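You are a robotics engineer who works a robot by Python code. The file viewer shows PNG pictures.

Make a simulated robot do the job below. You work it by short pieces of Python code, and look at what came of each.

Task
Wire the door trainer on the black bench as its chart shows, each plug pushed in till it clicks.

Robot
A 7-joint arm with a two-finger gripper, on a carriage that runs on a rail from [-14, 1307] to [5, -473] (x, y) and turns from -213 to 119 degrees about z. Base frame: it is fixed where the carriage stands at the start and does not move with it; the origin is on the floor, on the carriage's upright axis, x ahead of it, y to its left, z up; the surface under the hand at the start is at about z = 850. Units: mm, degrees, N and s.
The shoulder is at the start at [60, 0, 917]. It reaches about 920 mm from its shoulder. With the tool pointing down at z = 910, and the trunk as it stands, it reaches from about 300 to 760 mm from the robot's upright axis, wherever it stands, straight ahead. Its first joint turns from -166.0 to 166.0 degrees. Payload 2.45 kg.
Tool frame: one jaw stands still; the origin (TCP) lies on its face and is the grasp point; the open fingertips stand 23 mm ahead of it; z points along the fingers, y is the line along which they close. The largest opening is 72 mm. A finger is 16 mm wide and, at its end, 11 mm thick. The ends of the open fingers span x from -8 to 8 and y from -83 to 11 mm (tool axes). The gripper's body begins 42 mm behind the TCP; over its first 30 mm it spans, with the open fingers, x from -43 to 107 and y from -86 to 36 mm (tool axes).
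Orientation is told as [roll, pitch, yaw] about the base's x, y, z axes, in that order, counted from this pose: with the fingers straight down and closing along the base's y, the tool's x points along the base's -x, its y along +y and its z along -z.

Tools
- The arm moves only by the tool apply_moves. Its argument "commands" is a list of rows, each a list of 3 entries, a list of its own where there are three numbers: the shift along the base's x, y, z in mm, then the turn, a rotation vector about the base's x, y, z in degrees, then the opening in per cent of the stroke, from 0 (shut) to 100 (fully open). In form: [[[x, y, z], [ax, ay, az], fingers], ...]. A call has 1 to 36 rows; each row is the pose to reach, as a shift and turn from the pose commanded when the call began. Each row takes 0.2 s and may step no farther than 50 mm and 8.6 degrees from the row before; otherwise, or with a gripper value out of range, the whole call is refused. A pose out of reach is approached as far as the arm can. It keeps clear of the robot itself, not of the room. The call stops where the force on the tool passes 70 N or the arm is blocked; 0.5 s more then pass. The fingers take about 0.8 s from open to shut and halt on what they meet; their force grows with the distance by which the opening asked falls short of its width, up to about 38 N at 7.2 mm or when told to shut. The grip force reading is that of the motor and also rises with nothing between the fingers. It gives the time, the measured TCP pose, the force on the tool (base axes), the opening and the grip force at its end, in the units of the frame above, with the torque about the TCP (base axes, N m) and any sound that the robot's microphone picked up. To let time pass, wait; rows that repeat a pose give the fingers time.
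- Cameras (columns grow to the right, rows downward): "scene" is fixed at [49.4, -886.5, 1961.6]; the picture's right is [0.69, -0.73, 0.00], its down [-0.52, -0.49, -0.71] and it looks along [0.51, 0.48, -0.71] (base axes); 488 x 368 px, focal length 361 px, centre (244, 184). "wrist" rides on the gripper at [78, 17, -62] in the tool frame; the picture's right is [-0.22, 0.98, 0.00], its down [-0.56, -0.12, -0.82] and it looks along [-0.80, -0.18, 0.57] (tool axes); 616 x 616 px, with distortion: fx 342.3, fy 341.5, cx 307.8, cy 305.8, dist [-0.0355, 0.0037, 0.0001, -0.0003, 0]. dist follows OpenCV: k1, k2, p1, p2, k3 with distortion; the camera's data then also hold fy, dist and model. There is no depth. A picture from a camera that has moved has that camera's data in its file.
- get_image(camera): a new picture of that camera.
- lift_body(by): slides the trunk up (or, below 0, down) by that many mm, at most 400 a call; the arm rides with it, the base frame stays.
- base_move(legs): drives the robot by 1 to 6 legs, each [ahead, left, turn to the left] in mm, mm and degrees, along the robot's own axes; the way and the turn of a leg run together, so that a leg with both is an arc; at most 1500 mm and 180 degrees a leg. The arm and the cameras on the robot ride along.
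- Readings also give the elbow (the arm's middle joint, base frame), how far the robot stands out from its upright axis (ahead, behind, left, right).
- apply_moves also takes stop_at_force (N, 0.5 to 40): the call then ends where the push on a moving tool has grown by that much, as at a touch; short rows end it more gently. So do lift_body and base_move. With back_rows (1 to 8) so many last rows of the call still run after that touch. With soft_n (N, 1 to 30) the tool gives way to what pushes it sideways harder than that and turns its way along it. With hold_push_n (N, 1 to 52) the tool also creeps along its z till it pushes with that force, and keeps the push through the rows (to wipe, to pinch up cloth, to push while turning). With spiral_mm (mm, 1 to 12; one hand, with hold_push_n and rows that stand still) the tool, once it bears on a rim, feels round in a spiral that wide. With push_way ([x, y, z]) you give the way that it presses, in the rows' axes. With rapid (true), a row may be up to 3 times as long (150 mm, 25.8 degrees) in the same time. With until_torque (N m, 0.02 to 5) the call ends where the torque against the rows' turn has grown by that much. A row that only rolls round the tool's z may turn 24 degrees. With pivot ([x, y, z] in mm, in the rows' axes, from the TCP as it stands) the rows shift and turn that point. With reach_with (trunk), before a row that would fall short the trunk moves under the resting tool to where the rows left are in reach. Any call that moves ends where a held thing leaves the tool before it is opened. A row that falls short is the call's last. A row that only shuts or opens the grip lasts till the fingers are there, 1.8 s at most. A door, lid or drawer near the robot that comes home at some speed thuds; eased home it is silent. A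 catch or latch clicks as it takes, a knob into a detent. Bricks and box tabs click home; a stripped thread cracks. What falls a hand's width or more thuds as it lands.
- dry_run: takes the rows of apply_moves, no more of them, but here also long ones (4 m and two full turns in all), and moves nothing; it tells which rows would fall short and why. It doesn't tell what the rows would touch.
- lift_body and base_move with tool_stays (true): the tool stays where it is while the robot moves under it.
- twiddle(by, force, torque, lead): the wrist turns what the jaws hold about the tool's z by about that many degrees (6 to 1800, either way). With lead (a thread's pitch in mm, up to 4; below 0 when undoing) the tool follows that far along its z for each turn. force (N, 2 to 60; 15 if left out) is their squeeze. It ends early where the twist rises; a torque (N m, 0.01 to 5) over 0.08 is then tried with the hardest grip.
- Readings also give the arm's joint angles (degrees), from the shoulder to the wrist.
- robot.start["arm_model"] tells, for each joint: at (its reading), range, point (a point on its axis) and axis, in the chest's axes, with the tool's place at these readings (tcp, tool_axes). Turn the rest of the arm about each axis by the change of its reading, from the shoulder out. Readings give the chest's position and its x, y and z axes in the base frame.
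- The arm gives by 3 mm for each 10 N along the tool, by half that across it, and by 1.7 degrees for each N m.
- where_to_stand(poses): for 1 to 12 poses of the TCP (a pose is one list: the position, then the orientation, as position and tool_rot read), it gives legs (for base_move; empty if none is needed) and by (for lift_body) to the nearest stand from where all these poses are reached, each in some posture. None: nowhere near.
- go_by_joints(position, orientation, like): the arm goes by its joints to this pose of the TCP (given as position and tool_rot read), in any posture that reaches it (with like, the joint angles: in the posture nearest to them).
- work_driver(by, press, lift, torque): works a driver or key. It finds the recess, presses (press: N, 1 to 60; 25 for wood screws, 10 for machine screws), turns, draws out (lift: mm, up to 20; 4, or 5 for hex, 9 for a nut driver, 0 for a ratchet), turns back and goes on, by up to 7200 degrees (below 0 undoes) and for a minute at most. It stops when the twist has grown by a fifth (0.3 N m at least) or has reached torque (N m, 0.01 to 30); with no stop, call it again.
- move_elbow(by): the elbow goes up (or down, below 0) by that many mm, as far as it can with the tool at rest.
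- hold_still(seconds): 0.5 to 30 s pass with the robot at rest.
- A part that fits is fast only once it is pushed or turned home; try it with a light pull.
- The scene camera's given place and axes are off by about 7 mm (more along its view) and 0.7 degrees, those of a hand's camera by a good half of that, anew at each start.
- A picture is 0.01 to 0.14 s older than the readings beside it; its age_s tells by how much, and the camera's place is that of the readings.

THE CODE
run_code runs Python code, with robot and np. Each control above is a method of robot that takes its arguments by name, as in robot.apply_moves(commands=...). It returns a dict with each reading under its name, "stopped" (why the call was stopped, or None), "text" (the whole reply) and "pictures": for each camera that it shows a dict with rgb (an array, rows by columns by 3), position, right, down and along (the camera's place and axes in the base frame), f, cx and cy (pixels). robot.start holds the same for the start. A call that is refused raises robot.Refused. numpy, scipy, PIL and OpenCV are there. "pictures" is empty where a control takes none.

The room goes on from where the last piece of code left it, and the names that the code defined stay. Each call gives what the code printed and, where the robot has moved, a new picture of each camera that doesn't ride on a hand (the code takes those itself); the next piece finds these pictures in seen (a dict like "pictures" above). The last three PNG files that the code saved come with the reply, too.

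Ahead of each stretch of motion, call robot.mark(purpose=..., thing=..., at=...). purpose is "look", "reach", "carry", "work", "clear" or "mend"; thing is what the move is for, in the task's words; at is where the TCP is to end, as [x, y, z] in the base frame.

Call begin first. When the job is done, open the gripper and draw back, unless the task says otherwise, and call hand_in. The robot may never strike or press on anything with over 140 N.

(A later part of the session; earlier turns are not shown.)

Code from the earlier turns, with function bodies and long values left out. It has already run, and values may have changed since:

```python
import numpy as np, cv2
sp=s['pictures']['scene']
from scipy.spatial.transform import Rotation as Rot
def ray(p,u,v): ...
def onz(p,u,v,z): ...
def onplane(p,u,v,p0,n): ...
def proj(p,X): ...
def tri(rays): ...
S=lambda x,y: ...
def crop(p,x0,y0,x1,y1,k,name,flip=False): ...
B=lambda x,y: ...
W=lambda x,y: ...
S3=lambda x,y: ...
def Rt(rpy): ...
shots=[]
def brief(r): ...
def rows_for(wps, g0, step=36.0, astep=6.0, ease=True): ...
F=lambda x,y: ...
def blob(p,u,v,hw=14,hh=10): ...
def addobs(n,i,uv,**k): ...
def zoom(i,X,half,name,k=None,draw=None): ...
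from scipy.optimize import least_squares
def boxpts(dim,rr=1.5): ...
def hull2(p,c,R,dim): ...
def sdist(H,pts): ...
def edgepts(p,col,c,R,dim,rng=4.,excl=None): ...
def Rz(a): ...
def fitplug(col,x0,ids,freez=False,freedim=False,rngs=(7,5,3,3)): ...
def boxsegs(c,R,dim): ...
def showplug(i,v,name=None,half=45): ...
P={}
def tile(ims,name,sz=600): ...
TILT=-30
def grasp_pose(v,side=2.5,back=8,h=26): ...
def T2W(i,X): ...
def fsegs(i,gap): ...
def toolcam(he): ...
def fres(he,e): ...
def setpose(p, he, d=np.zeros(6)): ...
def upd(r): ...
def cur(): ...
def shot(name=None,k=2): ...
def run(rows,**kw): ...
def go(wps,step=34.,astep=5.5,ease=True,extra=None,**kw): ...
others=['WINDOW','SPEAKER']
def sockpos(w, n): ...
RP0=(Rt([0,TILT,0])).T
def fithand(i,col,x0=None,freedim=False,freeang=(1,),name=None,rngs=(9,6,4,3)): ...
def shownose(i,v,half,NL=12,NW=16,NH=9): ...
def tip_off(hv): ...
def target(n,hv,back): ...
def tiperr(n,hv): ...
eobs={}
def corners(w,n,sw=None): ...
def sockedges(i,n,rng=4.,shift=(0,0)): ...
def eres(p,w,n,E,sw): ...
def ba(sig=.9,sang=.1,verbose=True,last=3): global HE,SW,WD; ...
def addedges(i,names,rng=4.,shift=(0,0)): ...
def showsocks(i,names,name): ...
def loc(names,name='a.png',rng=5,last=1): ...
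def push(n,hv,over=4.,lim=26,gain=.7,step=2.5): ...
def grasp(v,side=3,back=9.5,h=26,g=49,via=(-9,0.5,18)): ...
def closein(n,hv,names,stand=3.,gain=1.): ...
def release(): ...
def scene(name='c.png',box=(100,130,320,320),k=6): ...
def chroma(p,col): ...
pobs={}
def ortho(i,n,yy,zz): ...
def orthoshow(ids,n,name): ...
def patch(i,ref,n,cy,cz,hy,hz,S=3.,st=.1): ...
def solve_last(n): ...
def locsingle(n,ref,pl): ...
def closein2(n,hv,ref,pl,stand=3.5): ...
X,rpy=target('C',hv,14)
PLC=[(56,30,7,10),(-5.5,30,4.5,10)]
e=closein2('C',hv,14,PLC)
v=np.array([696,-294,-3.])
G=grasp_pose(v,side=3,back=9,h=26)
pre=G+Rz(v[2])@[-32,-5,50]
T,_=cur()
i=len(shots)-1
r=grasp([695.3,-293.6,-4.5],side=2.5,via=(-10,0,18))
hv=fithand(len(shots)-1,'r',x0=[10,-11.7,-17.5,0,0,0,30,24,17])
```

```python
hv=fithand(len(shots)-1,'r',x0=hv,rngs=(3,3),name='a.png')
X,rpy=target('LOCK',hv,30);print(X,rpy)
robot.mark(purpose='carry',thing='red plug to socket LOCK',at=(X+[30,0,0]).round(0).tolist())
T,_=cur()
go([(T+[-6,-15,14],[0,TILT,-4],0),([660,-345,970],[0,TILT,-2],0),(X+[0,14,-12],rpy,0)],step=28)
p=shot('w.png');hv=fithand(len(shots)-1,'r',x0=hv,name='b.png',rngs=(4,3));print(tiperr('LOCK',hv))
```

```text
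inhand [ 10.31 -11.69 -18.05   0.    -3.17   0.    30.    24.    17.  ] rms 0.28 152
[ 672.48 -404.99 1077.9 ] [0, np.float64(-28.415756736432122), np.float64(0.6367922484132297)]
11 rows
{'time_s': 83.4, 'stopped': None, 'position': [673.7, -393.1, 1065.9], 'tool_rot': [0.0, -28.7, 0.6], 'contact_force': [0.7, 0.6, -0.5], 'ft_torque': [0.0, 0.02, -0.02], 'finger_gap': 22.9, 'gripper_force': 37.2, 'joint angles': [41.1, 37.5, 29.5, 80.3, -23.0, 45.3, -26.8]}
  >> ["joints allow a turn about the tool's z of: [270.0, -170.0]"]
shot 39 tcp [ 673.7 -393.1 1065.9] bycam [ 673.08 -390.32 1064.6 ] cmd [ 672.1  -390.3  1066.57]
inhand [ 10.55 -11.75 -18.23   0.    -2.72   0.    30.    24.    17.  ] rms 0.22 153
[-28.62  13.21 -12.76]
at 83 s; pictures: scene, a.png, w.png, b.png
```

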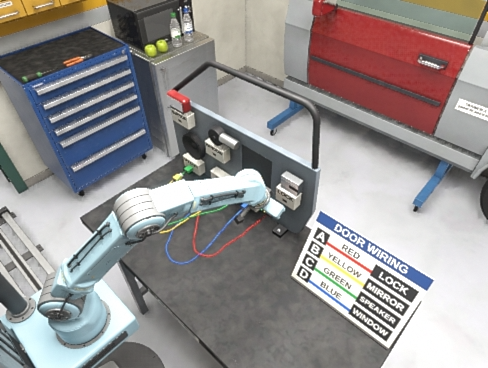

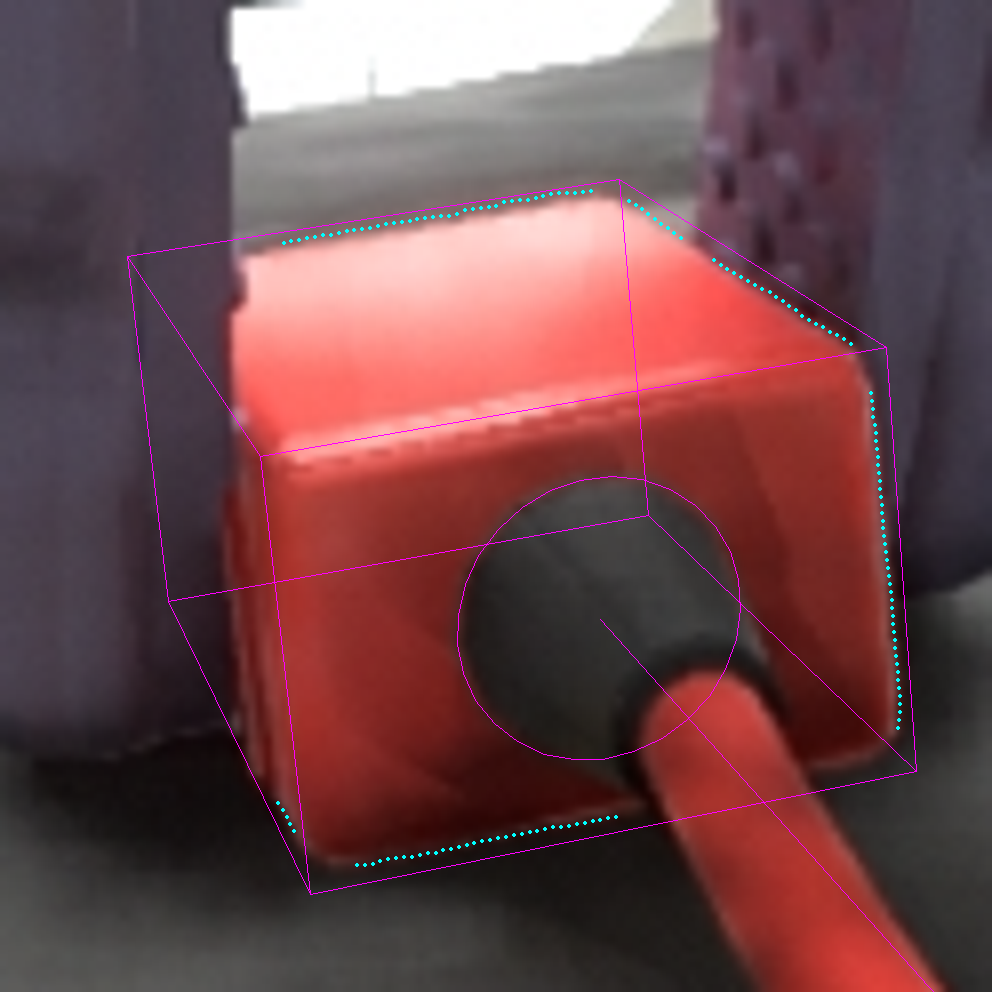

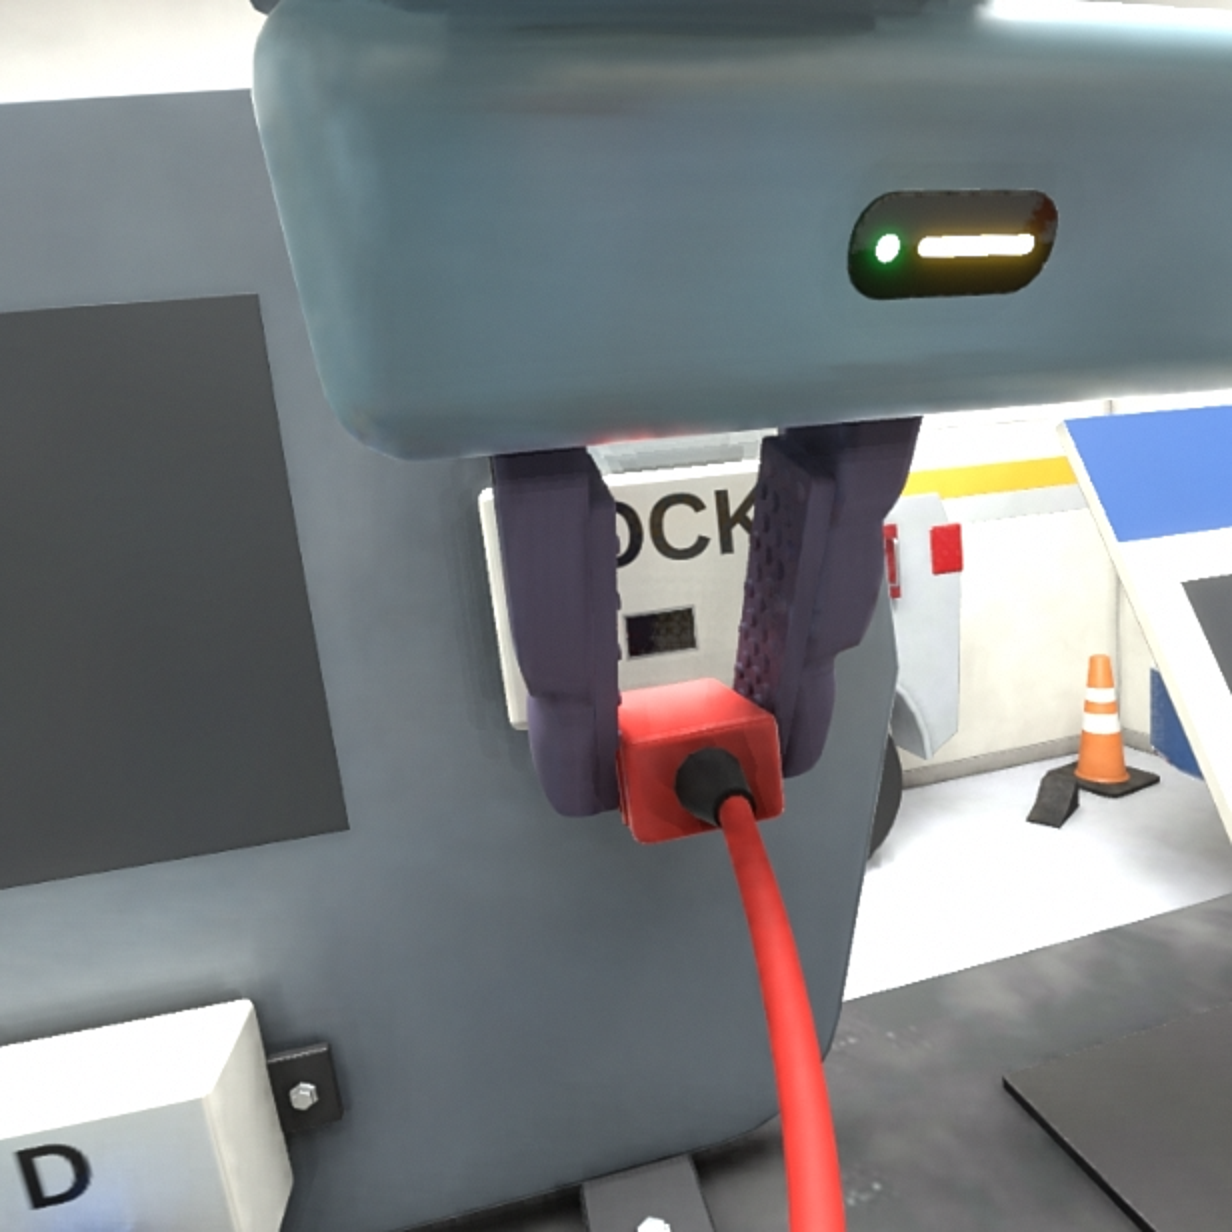

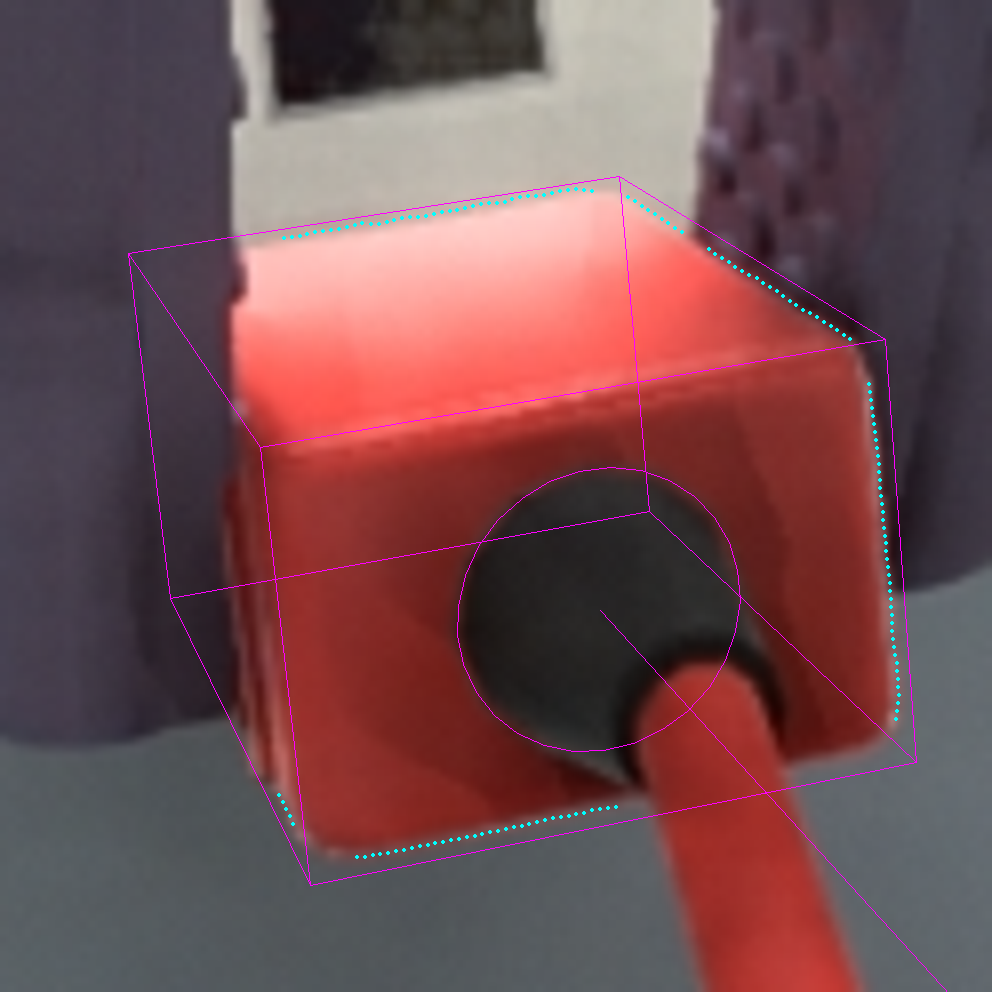

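```python
def tip_off(hv): return RP0@(hv[:3]+Rot.from_euler('xyz',hv[3:6]*[1,.8,1],degrees=True).as_matrix()@[27,0,0])
def target(n,hv,back):
    rpy=[0,TILT-hv[4]*.8,WD[3]]
    return sockpos(WD,n)-Rz(WD[3])@[back,0,0]-Rt(rpy)@tip_off(hv),rpy
for k in [k for k in eobs if k[0]==27]: eobs.pop(k)
i=len(shots)-1;refL=i
addobs('LOCK',i,F(661,632),hw=22,hh=16);ba(verbose=False);loc(['LOCK'],rng=3)
print(sockpos(WD,'LOCK'),tiperr('LOCK',hv))
X,rpy=target('LOCK',hv,4.5);print(X,rpy)
robot.mark(purpose='work',thing='red plug into socket LOCK',at=(X+[16,0,0]).round(0).tolist())
go([(X+[-9,1,-1],rpy,0),(X,rpy,0)],step=11)
p=shot('w.png');orthoshow([refL,len(shots)-1],'LOCK','b.png')
PLL=[(-6,26,7,9),(-17,26,4,9)]
locsingle('LOCK',refL,PLL);print(tiperr('LOCK',hv))
```

```text
LOCK 39 [285.37 299.18] 685.6
door [ 735.7   -78.27  919.47    0.61   57.99   -0.39    3.    150.      0.06  162.91  -15.11   -0.67 -336.73  139.84] 
 sd [0.92 0.49 0.48 0.14 0.13 0.48 0.33 0.33 0.69 0.48 0.35 0.98 0.97 0.57] 
HE [-0.79 -1.07 -2.43 -0.71  0.27  0.22] SW [17.24 10.08] cost 36.2
39 [ 0.12 -0.08  0.46 -0.   -0.01 -0.  ] T [ 673.51 -391.79 1065.71] cmd [ 672.1  -390.3  1066.57] {'LOCK': (90, 0.15)}
[ 738.61 -414.98 1059.3 ] [-27.72  12.15 -11.63]
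[ 697.14 -403.68 1077.92] [0, np.float64(-27.826145455385547), np.float64(0.6107870711035293)]
5 rows
{'time_s': 84.8, 'stopped': None, 'position': [695.8, -402.0, 1078.4], 'tool_rot': [-0.2, -28.0, 0.8], 'contact_force': [0.2, -0.3, -0.7], 'ft_torque': [-0.01, 0.0, -0.02], 'finger_gap': 22.9, 'gripper_force': 37.8, 'joint angles': [38.8, 40.6, 28.2, 71.5, -25.4, 52.6, -29.5]}
  >> ["joints allow a turn about the tool's z of: [270.0, -160.0]"]
shot 40 tcp [ 695.8 -402.  1078.4] bycam [ 695.23 -401.73 1079.23] cmd [ 695.73 -402.19 1078.78]
LOCK (-6, 26) shift 0.5 0.8 ncc 0.994
LOCK (-17, 26) shift 0.6 0.7 ncc 0.993
d [-0.27 -0.46 -0.71  0.    0.01 -0.01] cost 0.63 T [ 695.24 -402.32 1078.11]
[-6.36  1.35  0.25]
at 85 s; pictures: scene, a.png, w.png, b.png
```

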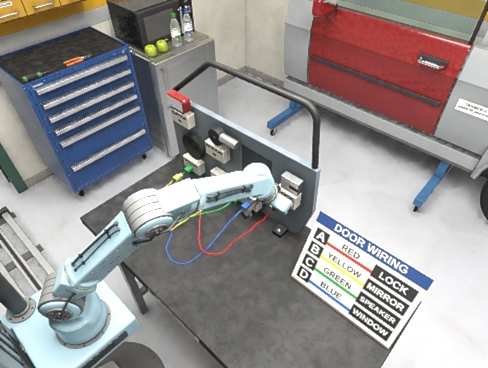

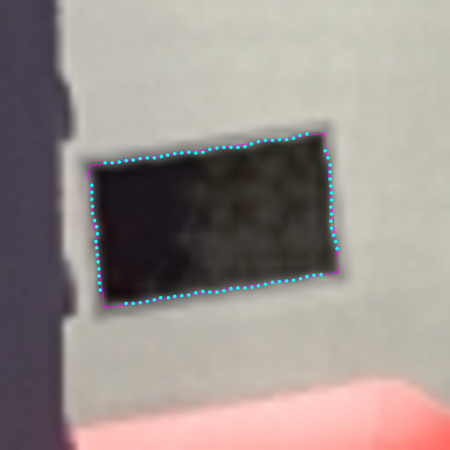

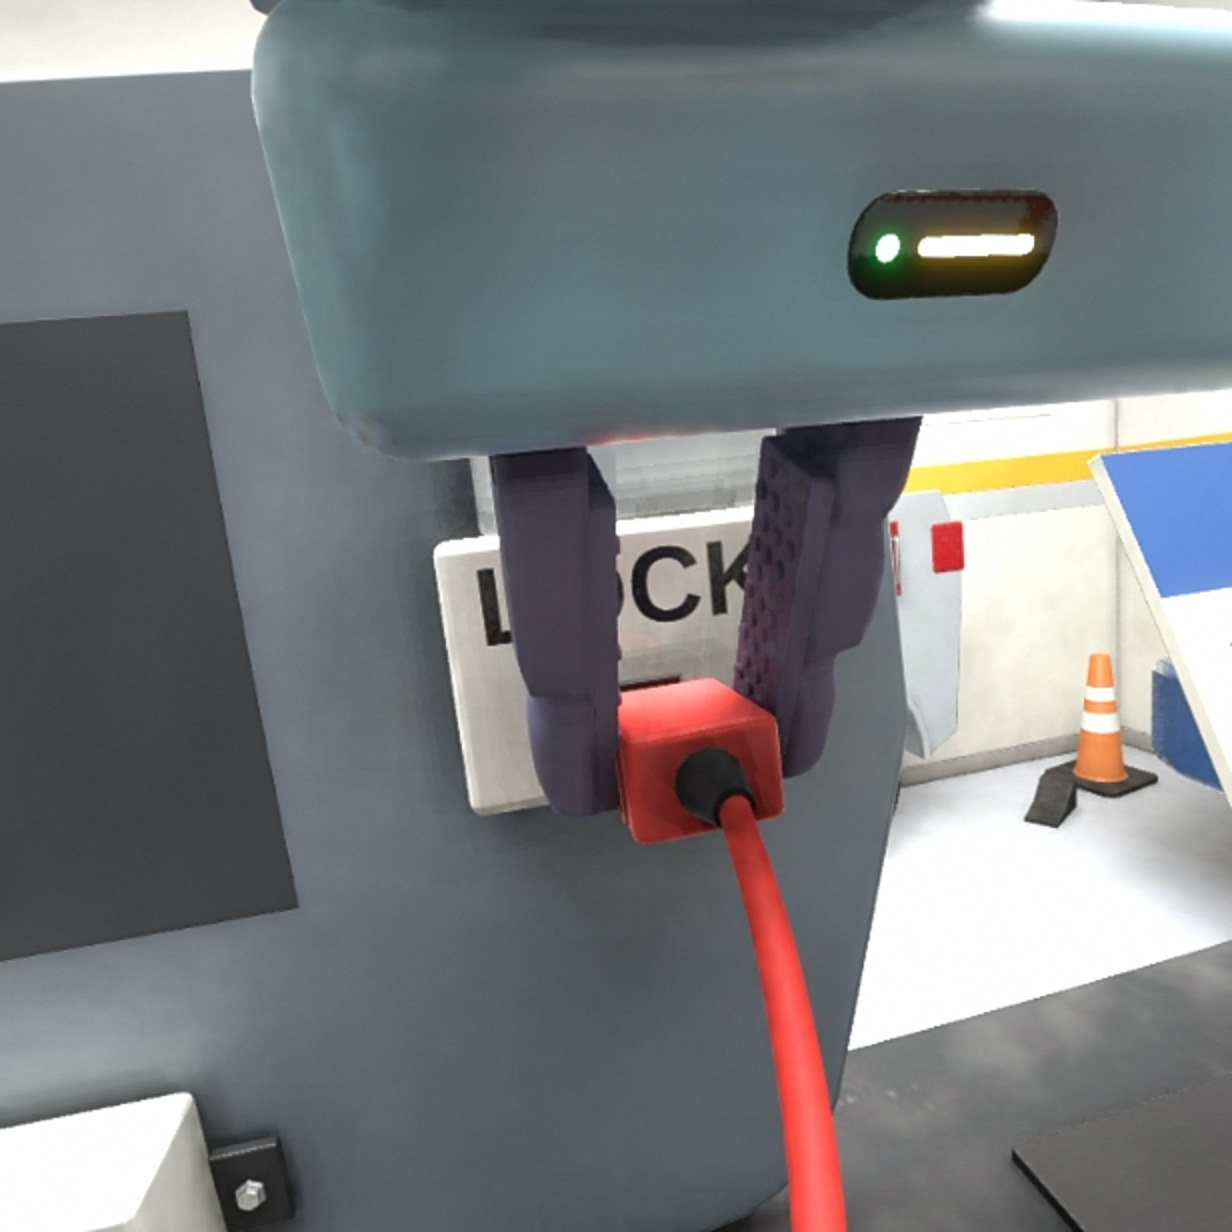

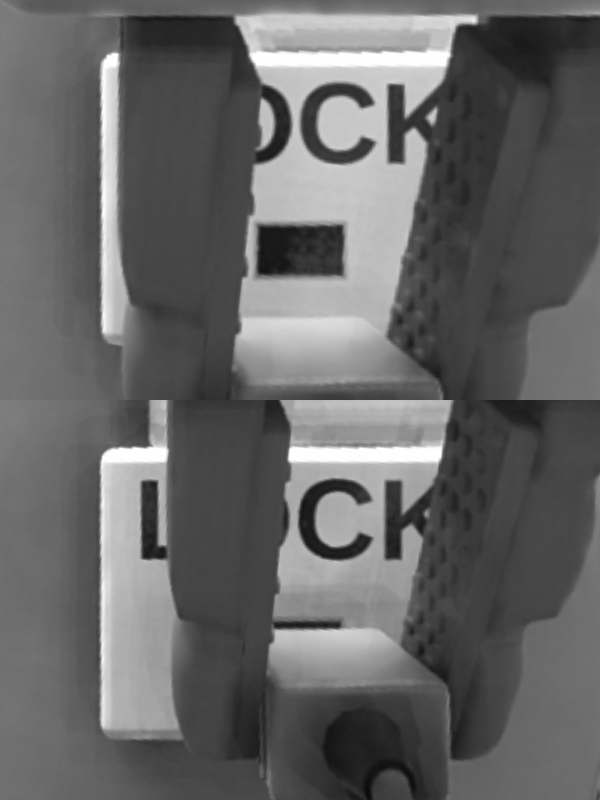

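```python
def closein3(n,hv,ref,pl,stand=2.5,gain=.8):
    e=tiperr(n,hv);d=Rz(WD[3])@((np.array([-stand,0,0])-e)*[1,gain,gain])
    run([[(d*[.5,.9,.9]).tolist(),[0,0,0],0],[d.tolist(),[0,0,0],0]])
    shot();locsingle(n,ref,pl);e=tiperr(n,hv);print('tip',e);return e
e=closein3('LOCK',hv,refL,PLL)
if np.abs(e[1:]).max()<1.5 and len(pobs[len(shots)-1,'LOCK'])>=1:
    r=push('LOCK',hv,gain=.8);shot('w.png');locsingle('LOCK',refL,PLL[:1]);print(tiperr('LOCK',hv))
s=scene(box=(110,140,330,330))
```

```text
2 rows
{'time_s': 85.7, 'stopped': None, 'position': [697.5, -404.7, 1077.7], 'tool_rot': [-0.2, -28.0, 0.7], 'contact_force': [-0.2, -0.3, 0.6], 'ft_torque': [0.03, -0.02, 0.02], 'finger_gap': 22.9, 'gripper_force': 38.2, 'joint angles': [38.4, 41.1, 28.0, 70.4, -25.6, 53.2, -29.6]}
  >> ["joints allow a turn about the tool's z of: [270.0, -160.0]"]
shot 41 tcp [ 697.5 -404.7 1077.7] bycam [ 699.02 -403.55 1078.67] cmd [ 699.6  -403.22 1078.57]
LOCK (-6, 26) shift -0.8 0.1 ncc 0.996
LOCK (-17, 26) shift -0.8 0.1 ncc 0.994
d [ 0.17  0.73 -0.12 -0.    0.    0.01] cost 0.37 T [ 698.43 -403.39 1078.07]
tip [-3.18  0.2   0.24]
8 rows
{'time_s': 87.6, 'stopped': None, 'position': [715.4, -404.6, 1077.1], 'tool_rot': [0.0, -27.3, 0.6], 'contact_force': [-10.4, 2.4, -1.1], 'ft_torque': [0.07, 0.23, -0.05], 'finger_gap': 22.9, 'gripper_force': 38.0, 'joint angles': [37.0, 44.2, 28.9, 64.7, -29.0, 57.4, -29.5]}
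  >> ["joints allow a turn about the tool's z of: [250.0, -150.0]", 'heard: snap']
shot 42 tcp [ 715.4 -404.6 1077.1] bycam [ 715.52 -402.61 1077.9 ] cmd [ 718.78 -403.17 1078.38]
LOCK (-6, 26) shift 0.3 -0.4 ncc 0.987
d [-0.03 -0.28  0.39 -0.   -0.   -0.  ] cost 0.15 T [ 715.43 -403.89 1077.89]
[13.61 -0.43 -0.36]
at 88 s; pictures: scene, w.png, c.png
```

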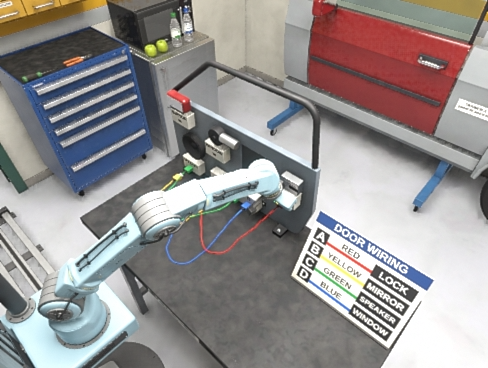

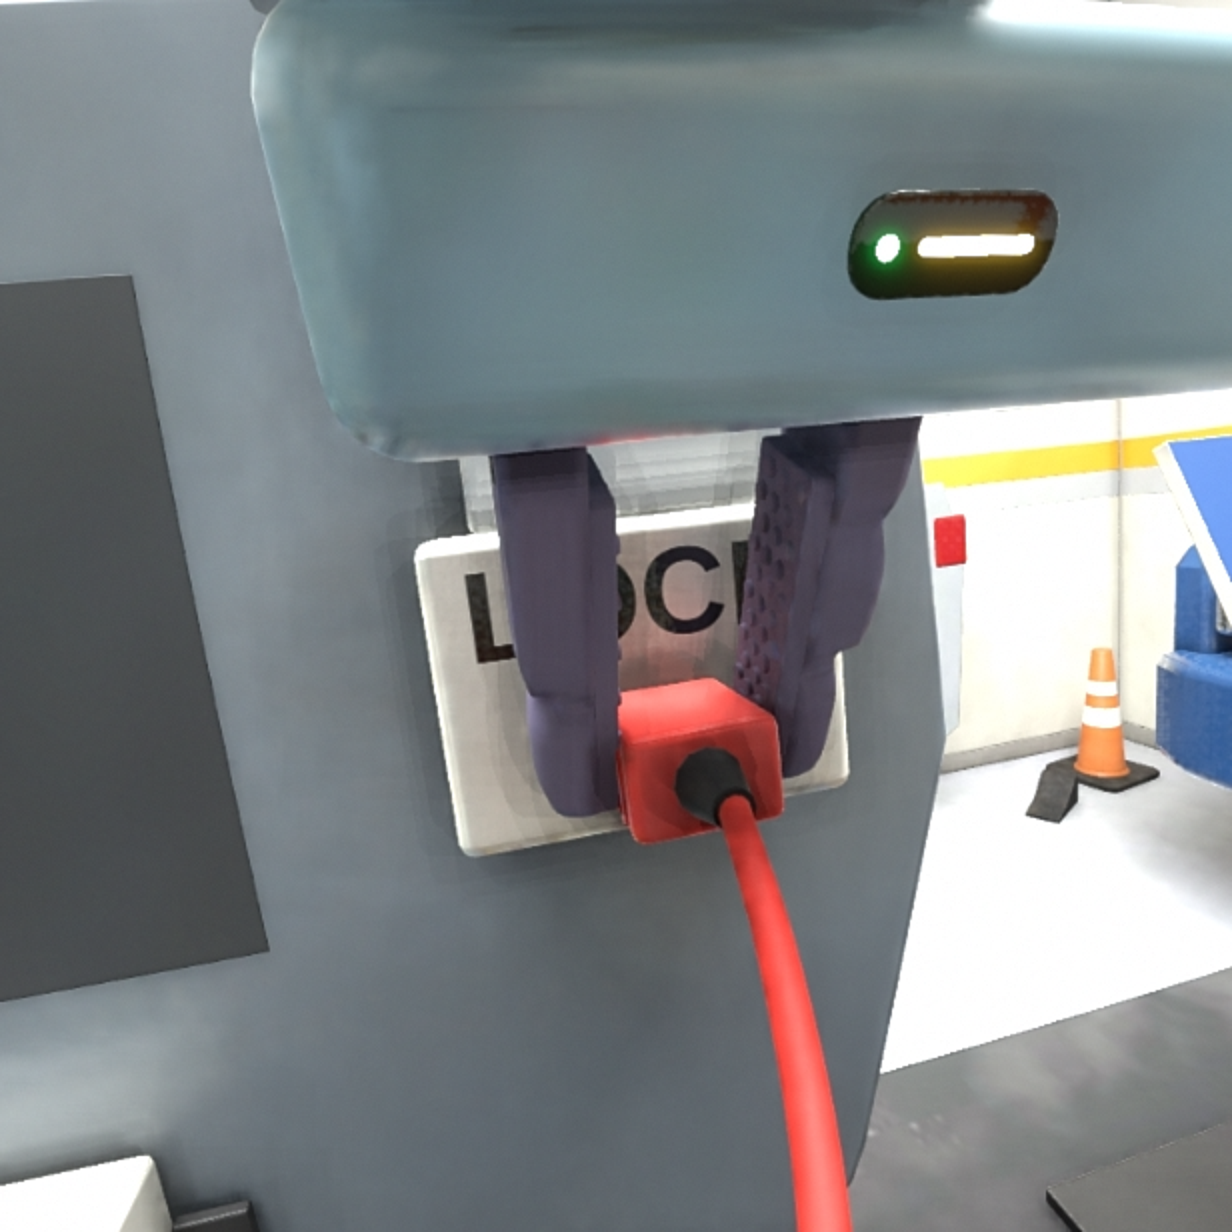

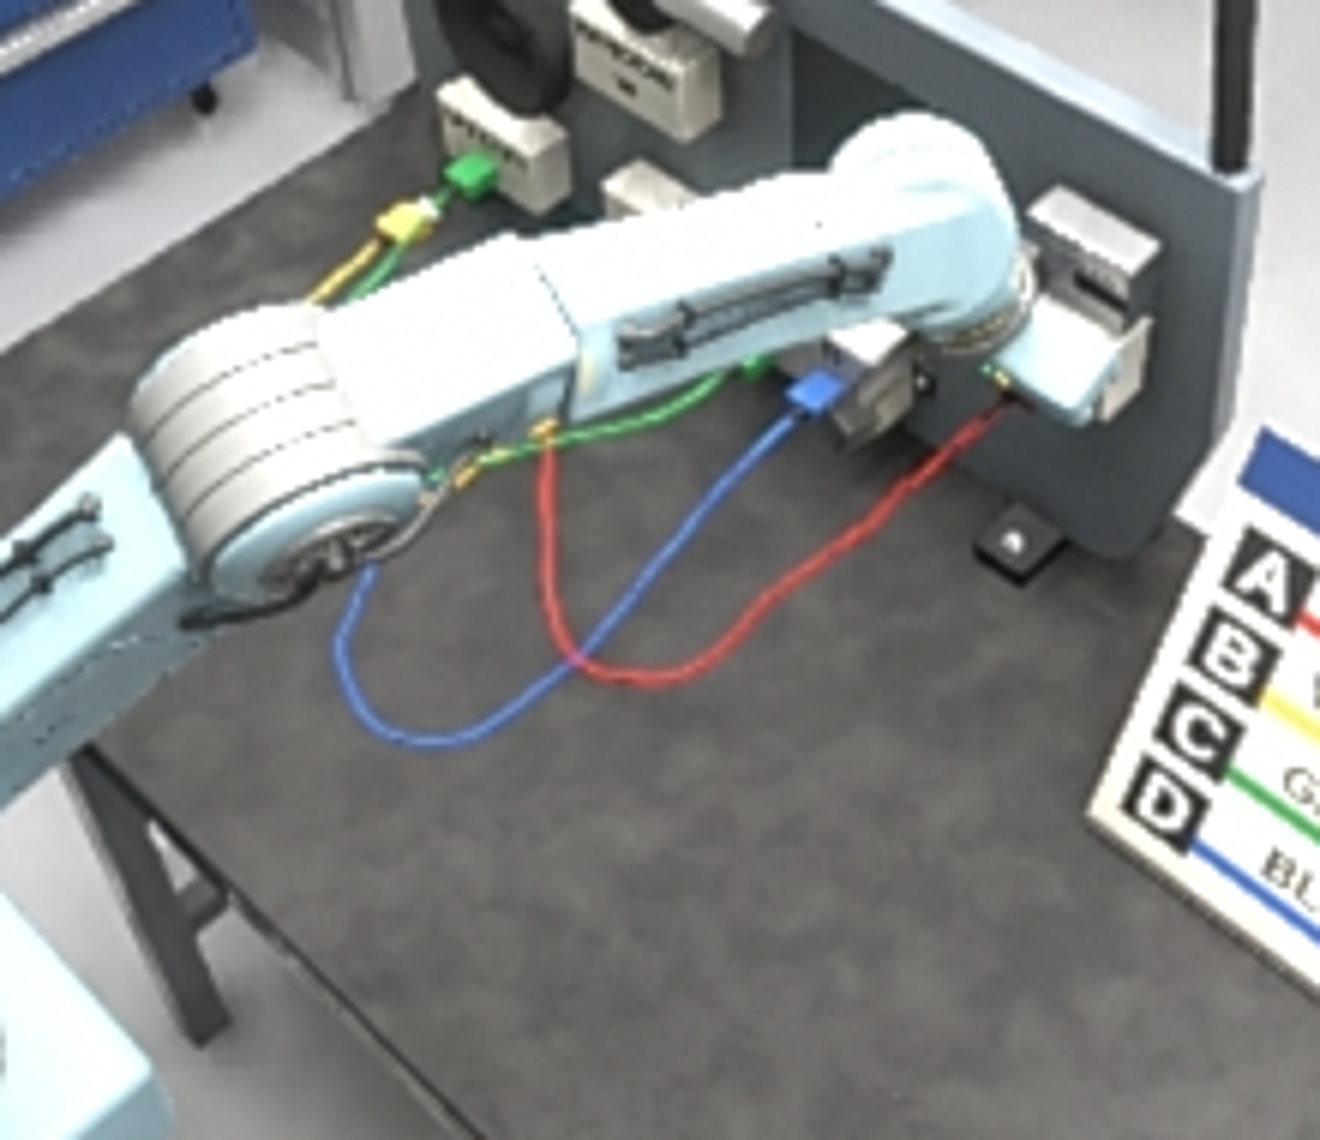

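```python
robot.mark(purpose='clear',thing='red plug in socket LOCK',at=[680,-402,1110])
release()
v=np.array([642.7,-67,8.]);G=grasp_pose(v,side=3,back=9,h=26);pre=G+Rz(v[2])@[-30,14,72];print(G,pre)
T,_=cur()
robot.mark(purpose='reach',thing='blue plug',at=G.round(0).tolist())
go([(T+[-20,1,24],[0,-28,.5],47),(T+[-52,40,38],[0,-29,1],47),([622,-200,1070],[0,TILT,4],48),([600,-65,995],[0,TILT,7],48),(pre,[0,TILT,v[2]],48)],step=32)
p=shot('w.png');s=scene(box=(130,160,290,290),k=8)
```

```text
2 rows
{'time_s': 88.5, 'stopped': None, 'position': [716.2, -402.5, 1076.6], 'tool_rot': [-0.1, -27.9, 0.6], 'contact_force': [-1.1, 0.3, 0.0], 'ft_torque': [0.0, -0.02, 0.0], 'finger_gap': 33.7, 'gripper_force': 0.0, 'joint angles': [37.1, 44.0, 29.0, 65.3, -28.7, 56.2, -29.0]}
  >> ["joints allow a turn about the tool's z of: [260.0, -160.0]"]
[631.7 -53.4 875.6] [600.04 -43.71 947.6 ]
18 rows
{'time_s': 92.8, 'stopped': None, 'position': [597.9, -43.6, 949.3], 'tool_rot': [0.0, -29.9, 8.3], 'contact_force': [-0.4, 0.0, 0.1], 'ft_torque': [-0.01, 0.02, 0.0], 'finger_gap': 33.7, 'gripper_force': 0.1, 'joint angles': [-11.9, 30.5, 2.1, 113.6, -32.3, 8.1, 32.1]}
  >> ["joints allow a turn about the tool's z of: [250.0, -240.0]"]
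shot 43 tcp [597.9 -43.6 949.3] bycam [598.3  -42.6  949.98] cmd [599.12 -42.88 949.38]
at 93 s; pictures: scene, w.png, c.png
```

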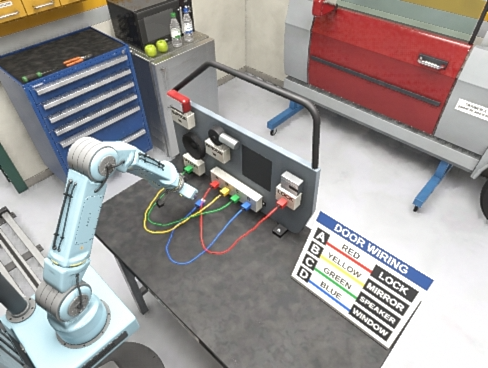

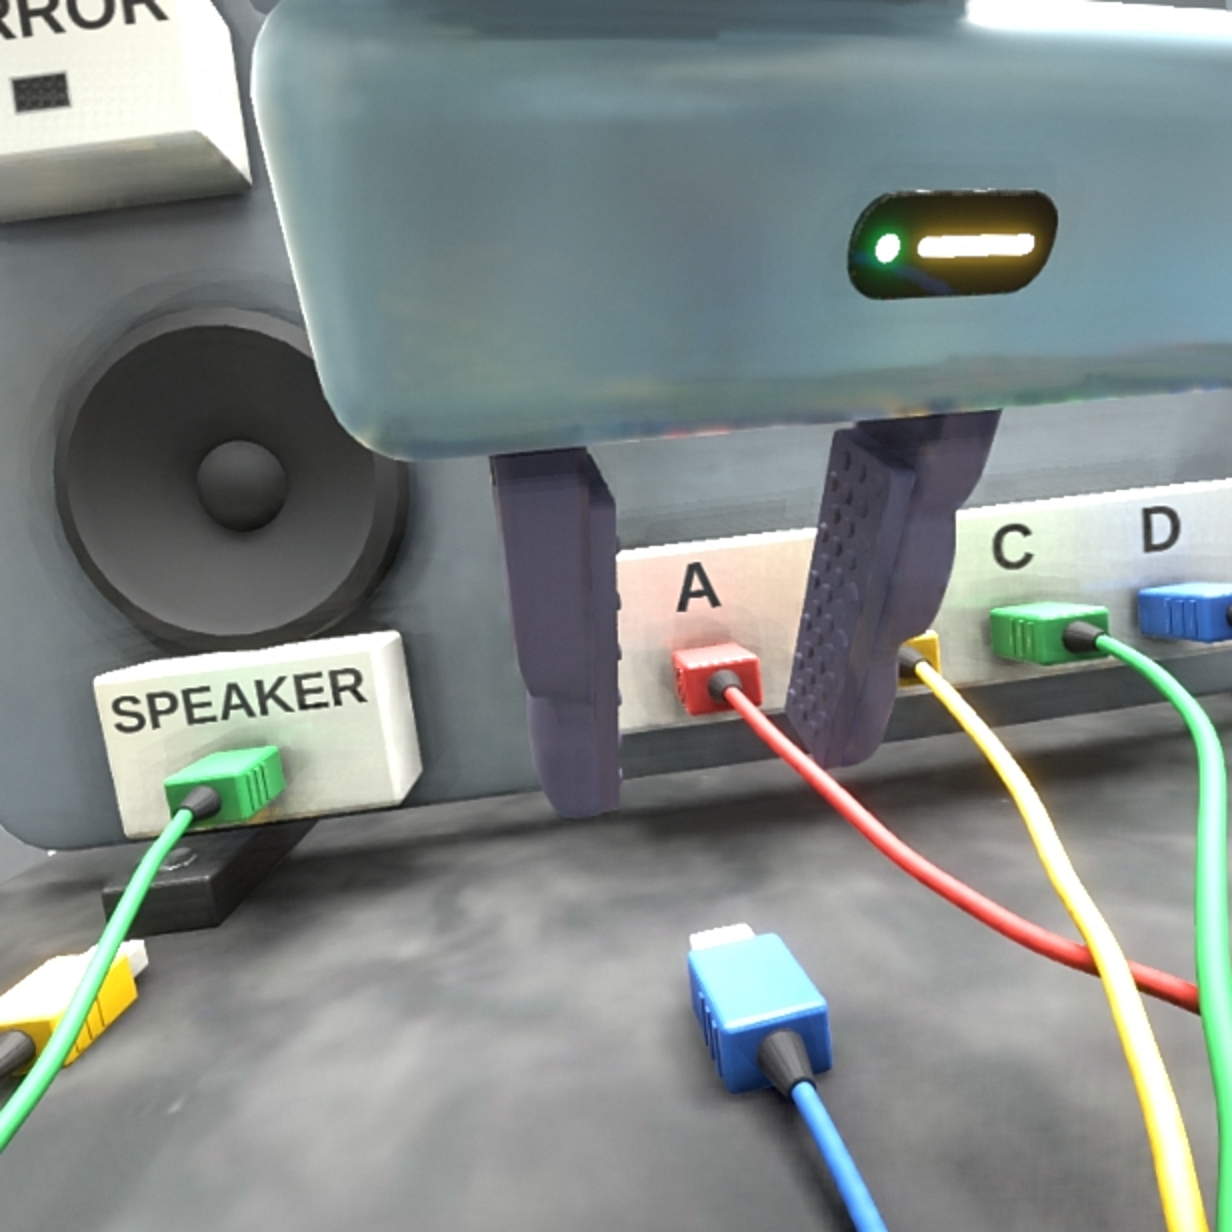

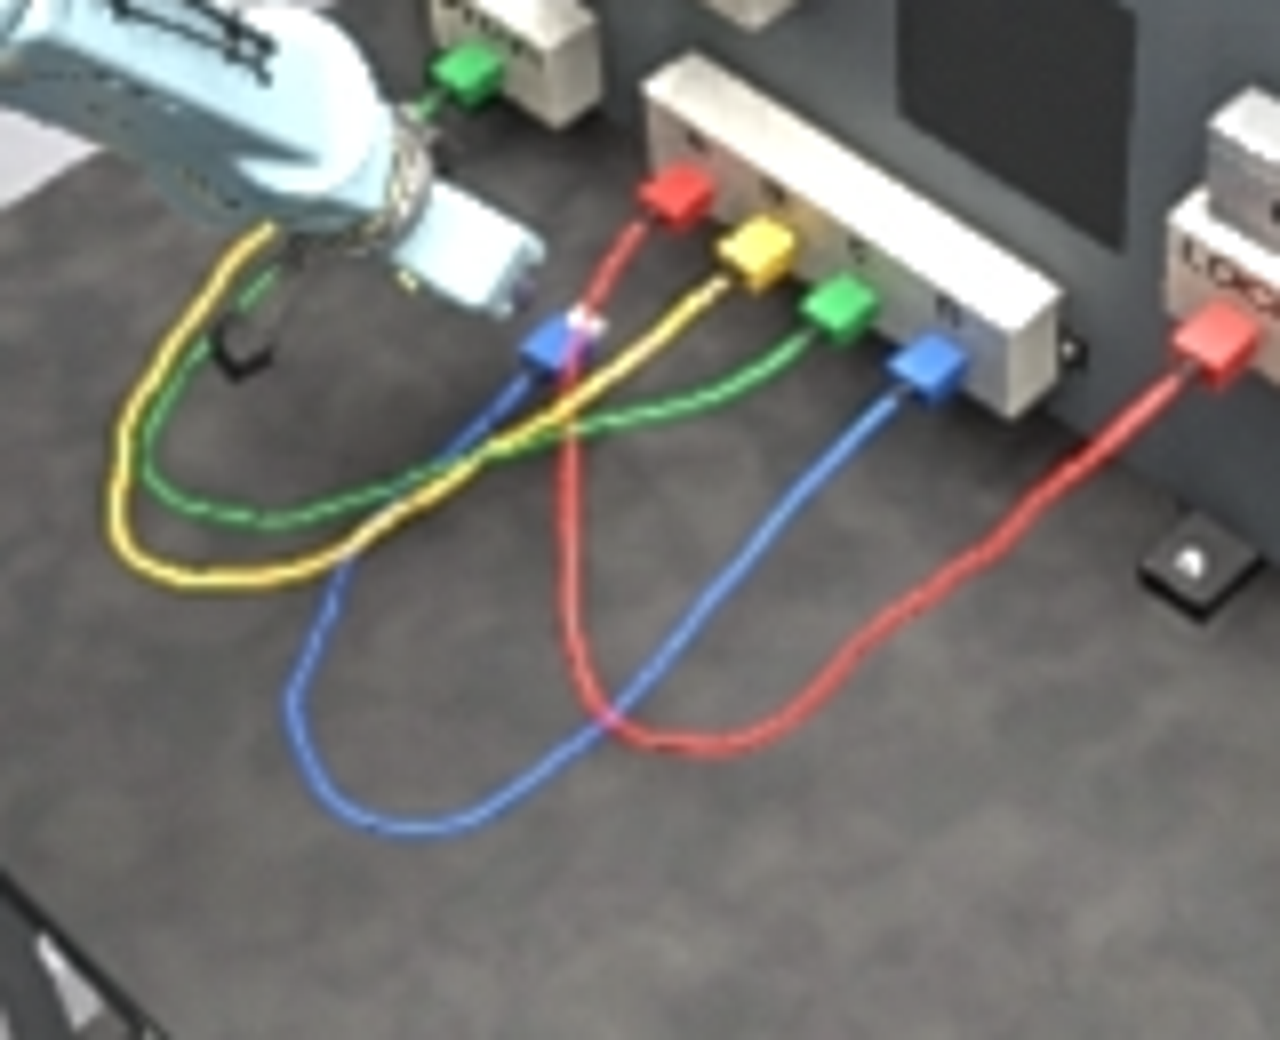

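```python
i=len(shots)-1
others.append('MIRROR');addobs('MIRROR',i,F(41,93),hw=19,hh=15);ba(last=1);print(sockpos(WD,'MIRROR'))
P['b1']=fitplug('b',[642.7,-67,8],[i]);showplug(i,P['b1'],'a.png',half=60)
# scene camera refined on known points
kn={'MIRROR':(160,326),'SPEAKER':(251,700),'WINDOW':(436,595),'A':(460,824),'B':(540,878),'C':(623,935),'D':(710,994),'LOCK':(997,967)}
def scam(w):
    R=Rot.from_rotvec(w[3:],degrees=True).as_matrix();q=dict(sp);q.update(position=sp['position']+w[:3],right=R@sp['right'],down=R@sp['down'],along=R@sp['along']);return q
sol=least_squares(lambda w:np.r_[np.concatenate([(proj(scam(w),sockpos(WD,n))[0]-B(*q))/.3 for n,q in kn.items()]),w[:3]/6,w[3:]/.5],np.zeros(6));SC=scam(sol.x);print(sol.x,sol.cost)
S8=lambda x,y:(130+(x+.5)/8-.5,160+(y+.5)/8-.5)
def trace(i,wpts,spts,Sx):
    sp_=np.array([Sx(*q) for q in spts]);t=np.linspace(0,len(sp_)-1,300);dense=np.c_[np.interp(t,range(len(sp_)),sp_[:,0]),np.interp(t,range(len(sp_)),sp_[:,1])]
    for q in wpts:
        o,d=ray(shots[i],*F(*q));ts=np.arange(40,260,.5);X=o+ts[:,None]*d;X=X[X[:,2]>848];uv=proj(SC,X)
        dist=np.linalg.norm(uv[:,None]-dense[None],axis=2).min(1);k=dist.argmin();print('  ',q,X[k].round(0),dist[k].round(1))
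print('red');trace(i,[(735,697),(790,750),(860,825),(930,878),(1000,920),(1080,958),(1190,995)],[(645,222),(600,290),(578,350),(568,420),(568,520),(572,630),(610,715)],S8)
print('yel');trace(i,[(925,672),(1000,762),(1060,870),(1110,970),(1150,1090),(1185,1220)],[(725,285),(660,335),(590,390),(520,430),(450,480),(380,525),(330,565)],S8)
print('grn');trace(i,[(1105,645),(1170,690),(1210,760),(1212,900),(1225,1100)],[(810,338),(745,385),(670,410),(580,428),(490,455),(400,490),(300,520)],S8)
for n,z in(('green x blue',(430,480)),('yel x blue',(365,540))): print(n,[onz(SC,*S8(*z),h).round(0) for h in(853,870,885)])
```

```text
MIRROR 43 [595.09 569.2 ] 459.0
door [ 735.7   -78.27  919.47    0.61   57.99   -0.39    3.    150.      0.06  162.91  -15.11   -0.67 -336.73  139.84    0.    193.97  216.34] 
 sd [0.92 0.49 0.48 0.14 0.13 0.48 0.33 0.33 0.69 0.48 0.35 0.98 0.97 0.57 1.5  1.66 1.8 ] 
HE [-0.79 -1.07 -2.43 -0.71  0.27  0.22] SW [17.24 10.08] cost 36.2
43 [-0.  0. -0. -0. -0. -0.] T [598.1  -43.1  949.64] cmd [599.12 -42.88 949.38] {}
[ 733.63  115.7  1135.81]
b [642.71 -67.13   6.82 849.6   30.    24.    17.  ] rms 0.62 [199]
[-2.01  1.01  0.56  0.33 -0.01  0.  ] 1.36015834219734
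red
   (735, 697) [694. -80. 919.] 0.0
   (790, 750) [664. -87. 911.] 0.1
   (860, 825) [641. -94. 899.] 0.0
   (930, 878) [ 626. -103.  893.] 0.1
   (1000, 920) [ 616. -111.  888.] 0.1
   (1080, 958) [ 606. -119.  885.] 0.1
   (1190, 995) [ 595. -130.  884.] 0.1
yel
   (925, 672) [ 696. -138.  918.] 0.1
   (1000, 762) [ 648. -131.  907.] 0.1
   (1060, 870) [ 618. -125.  895.] 0.0
   (1110, 970) [ 596. -117.  890.] 0.0
   (1150, 1090) [ 580. -110.  883.] 0.0
   (1185, 1220) [ 568. -105.  876.] 0.0
grn
   (1105, 645) [ 695. -195.  920.] 0.0
   (1170, 690) [ 665. -189.  913.] 0.1
   (1210, 760) [ 635. -172.  905.] 0.0
   (1212, 900) [ 604. -143.  894.] 0.0
   (1225, 1100) [ 577. -119.  883.] 0.1
green x blue [array([544., -81., 853.]), array([537., -93., 870.]), array([ 530., -104.,  885.])]
yel x blue [array([498., -87., 853.]), array([491., -99., 870.]), array([ 485., -110.,  885.])]
at 93 s; pictures: a.png
```

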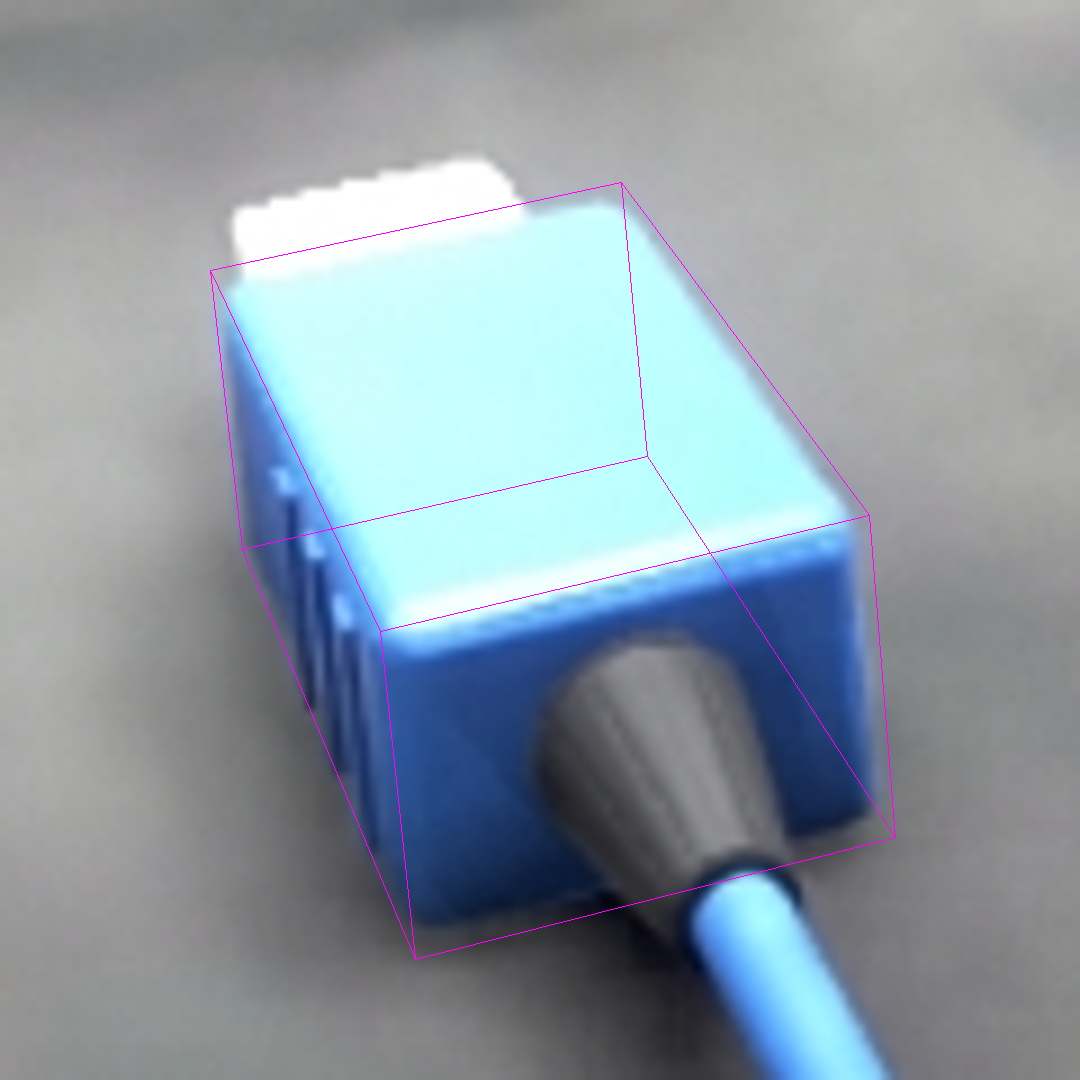

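```python
v=np.array([642.7,-67.1,7.2]);G=grasp_pose(v,side=3.2,back=9.5,h=26);Rv=Rz(v[2])
r=go([(G+Rv@[-21,8,44],[0,TILT,v[2]],46),(G+Rv@[-9,1,18],[0,TILT,v[2]],46),(G,[0,TILT,v[2]],46)],step=15)
p=shot('w.png')
```

```text
8 rows
{'time_s': 94.7, 'stopped': None, 'position': [632.1, -54.6, 875.4], 'tool_rot': [0.2, -29.9, 7.0], 'contact_force': [-0.2, 0.2, 0.4], 'ft_torque': [0.02, -0.04, -0.01], 'finger_gap': 33.7, 'gripper_force': 0.0, 'joint angles': [-14.1, 41.6, -3.5, 108.8, -30.0, -0.1, 34.9]}
  >> ["joints allow a turn about the tool's z of: [330.0, -360.0]"]
shot 44 tcp [632.1 -54.6 875.4] bycam [634.29 -53.92 875.43] cmd [632.39 -52.99 875.34]
at 95 s; pictures: scene, w.png
```

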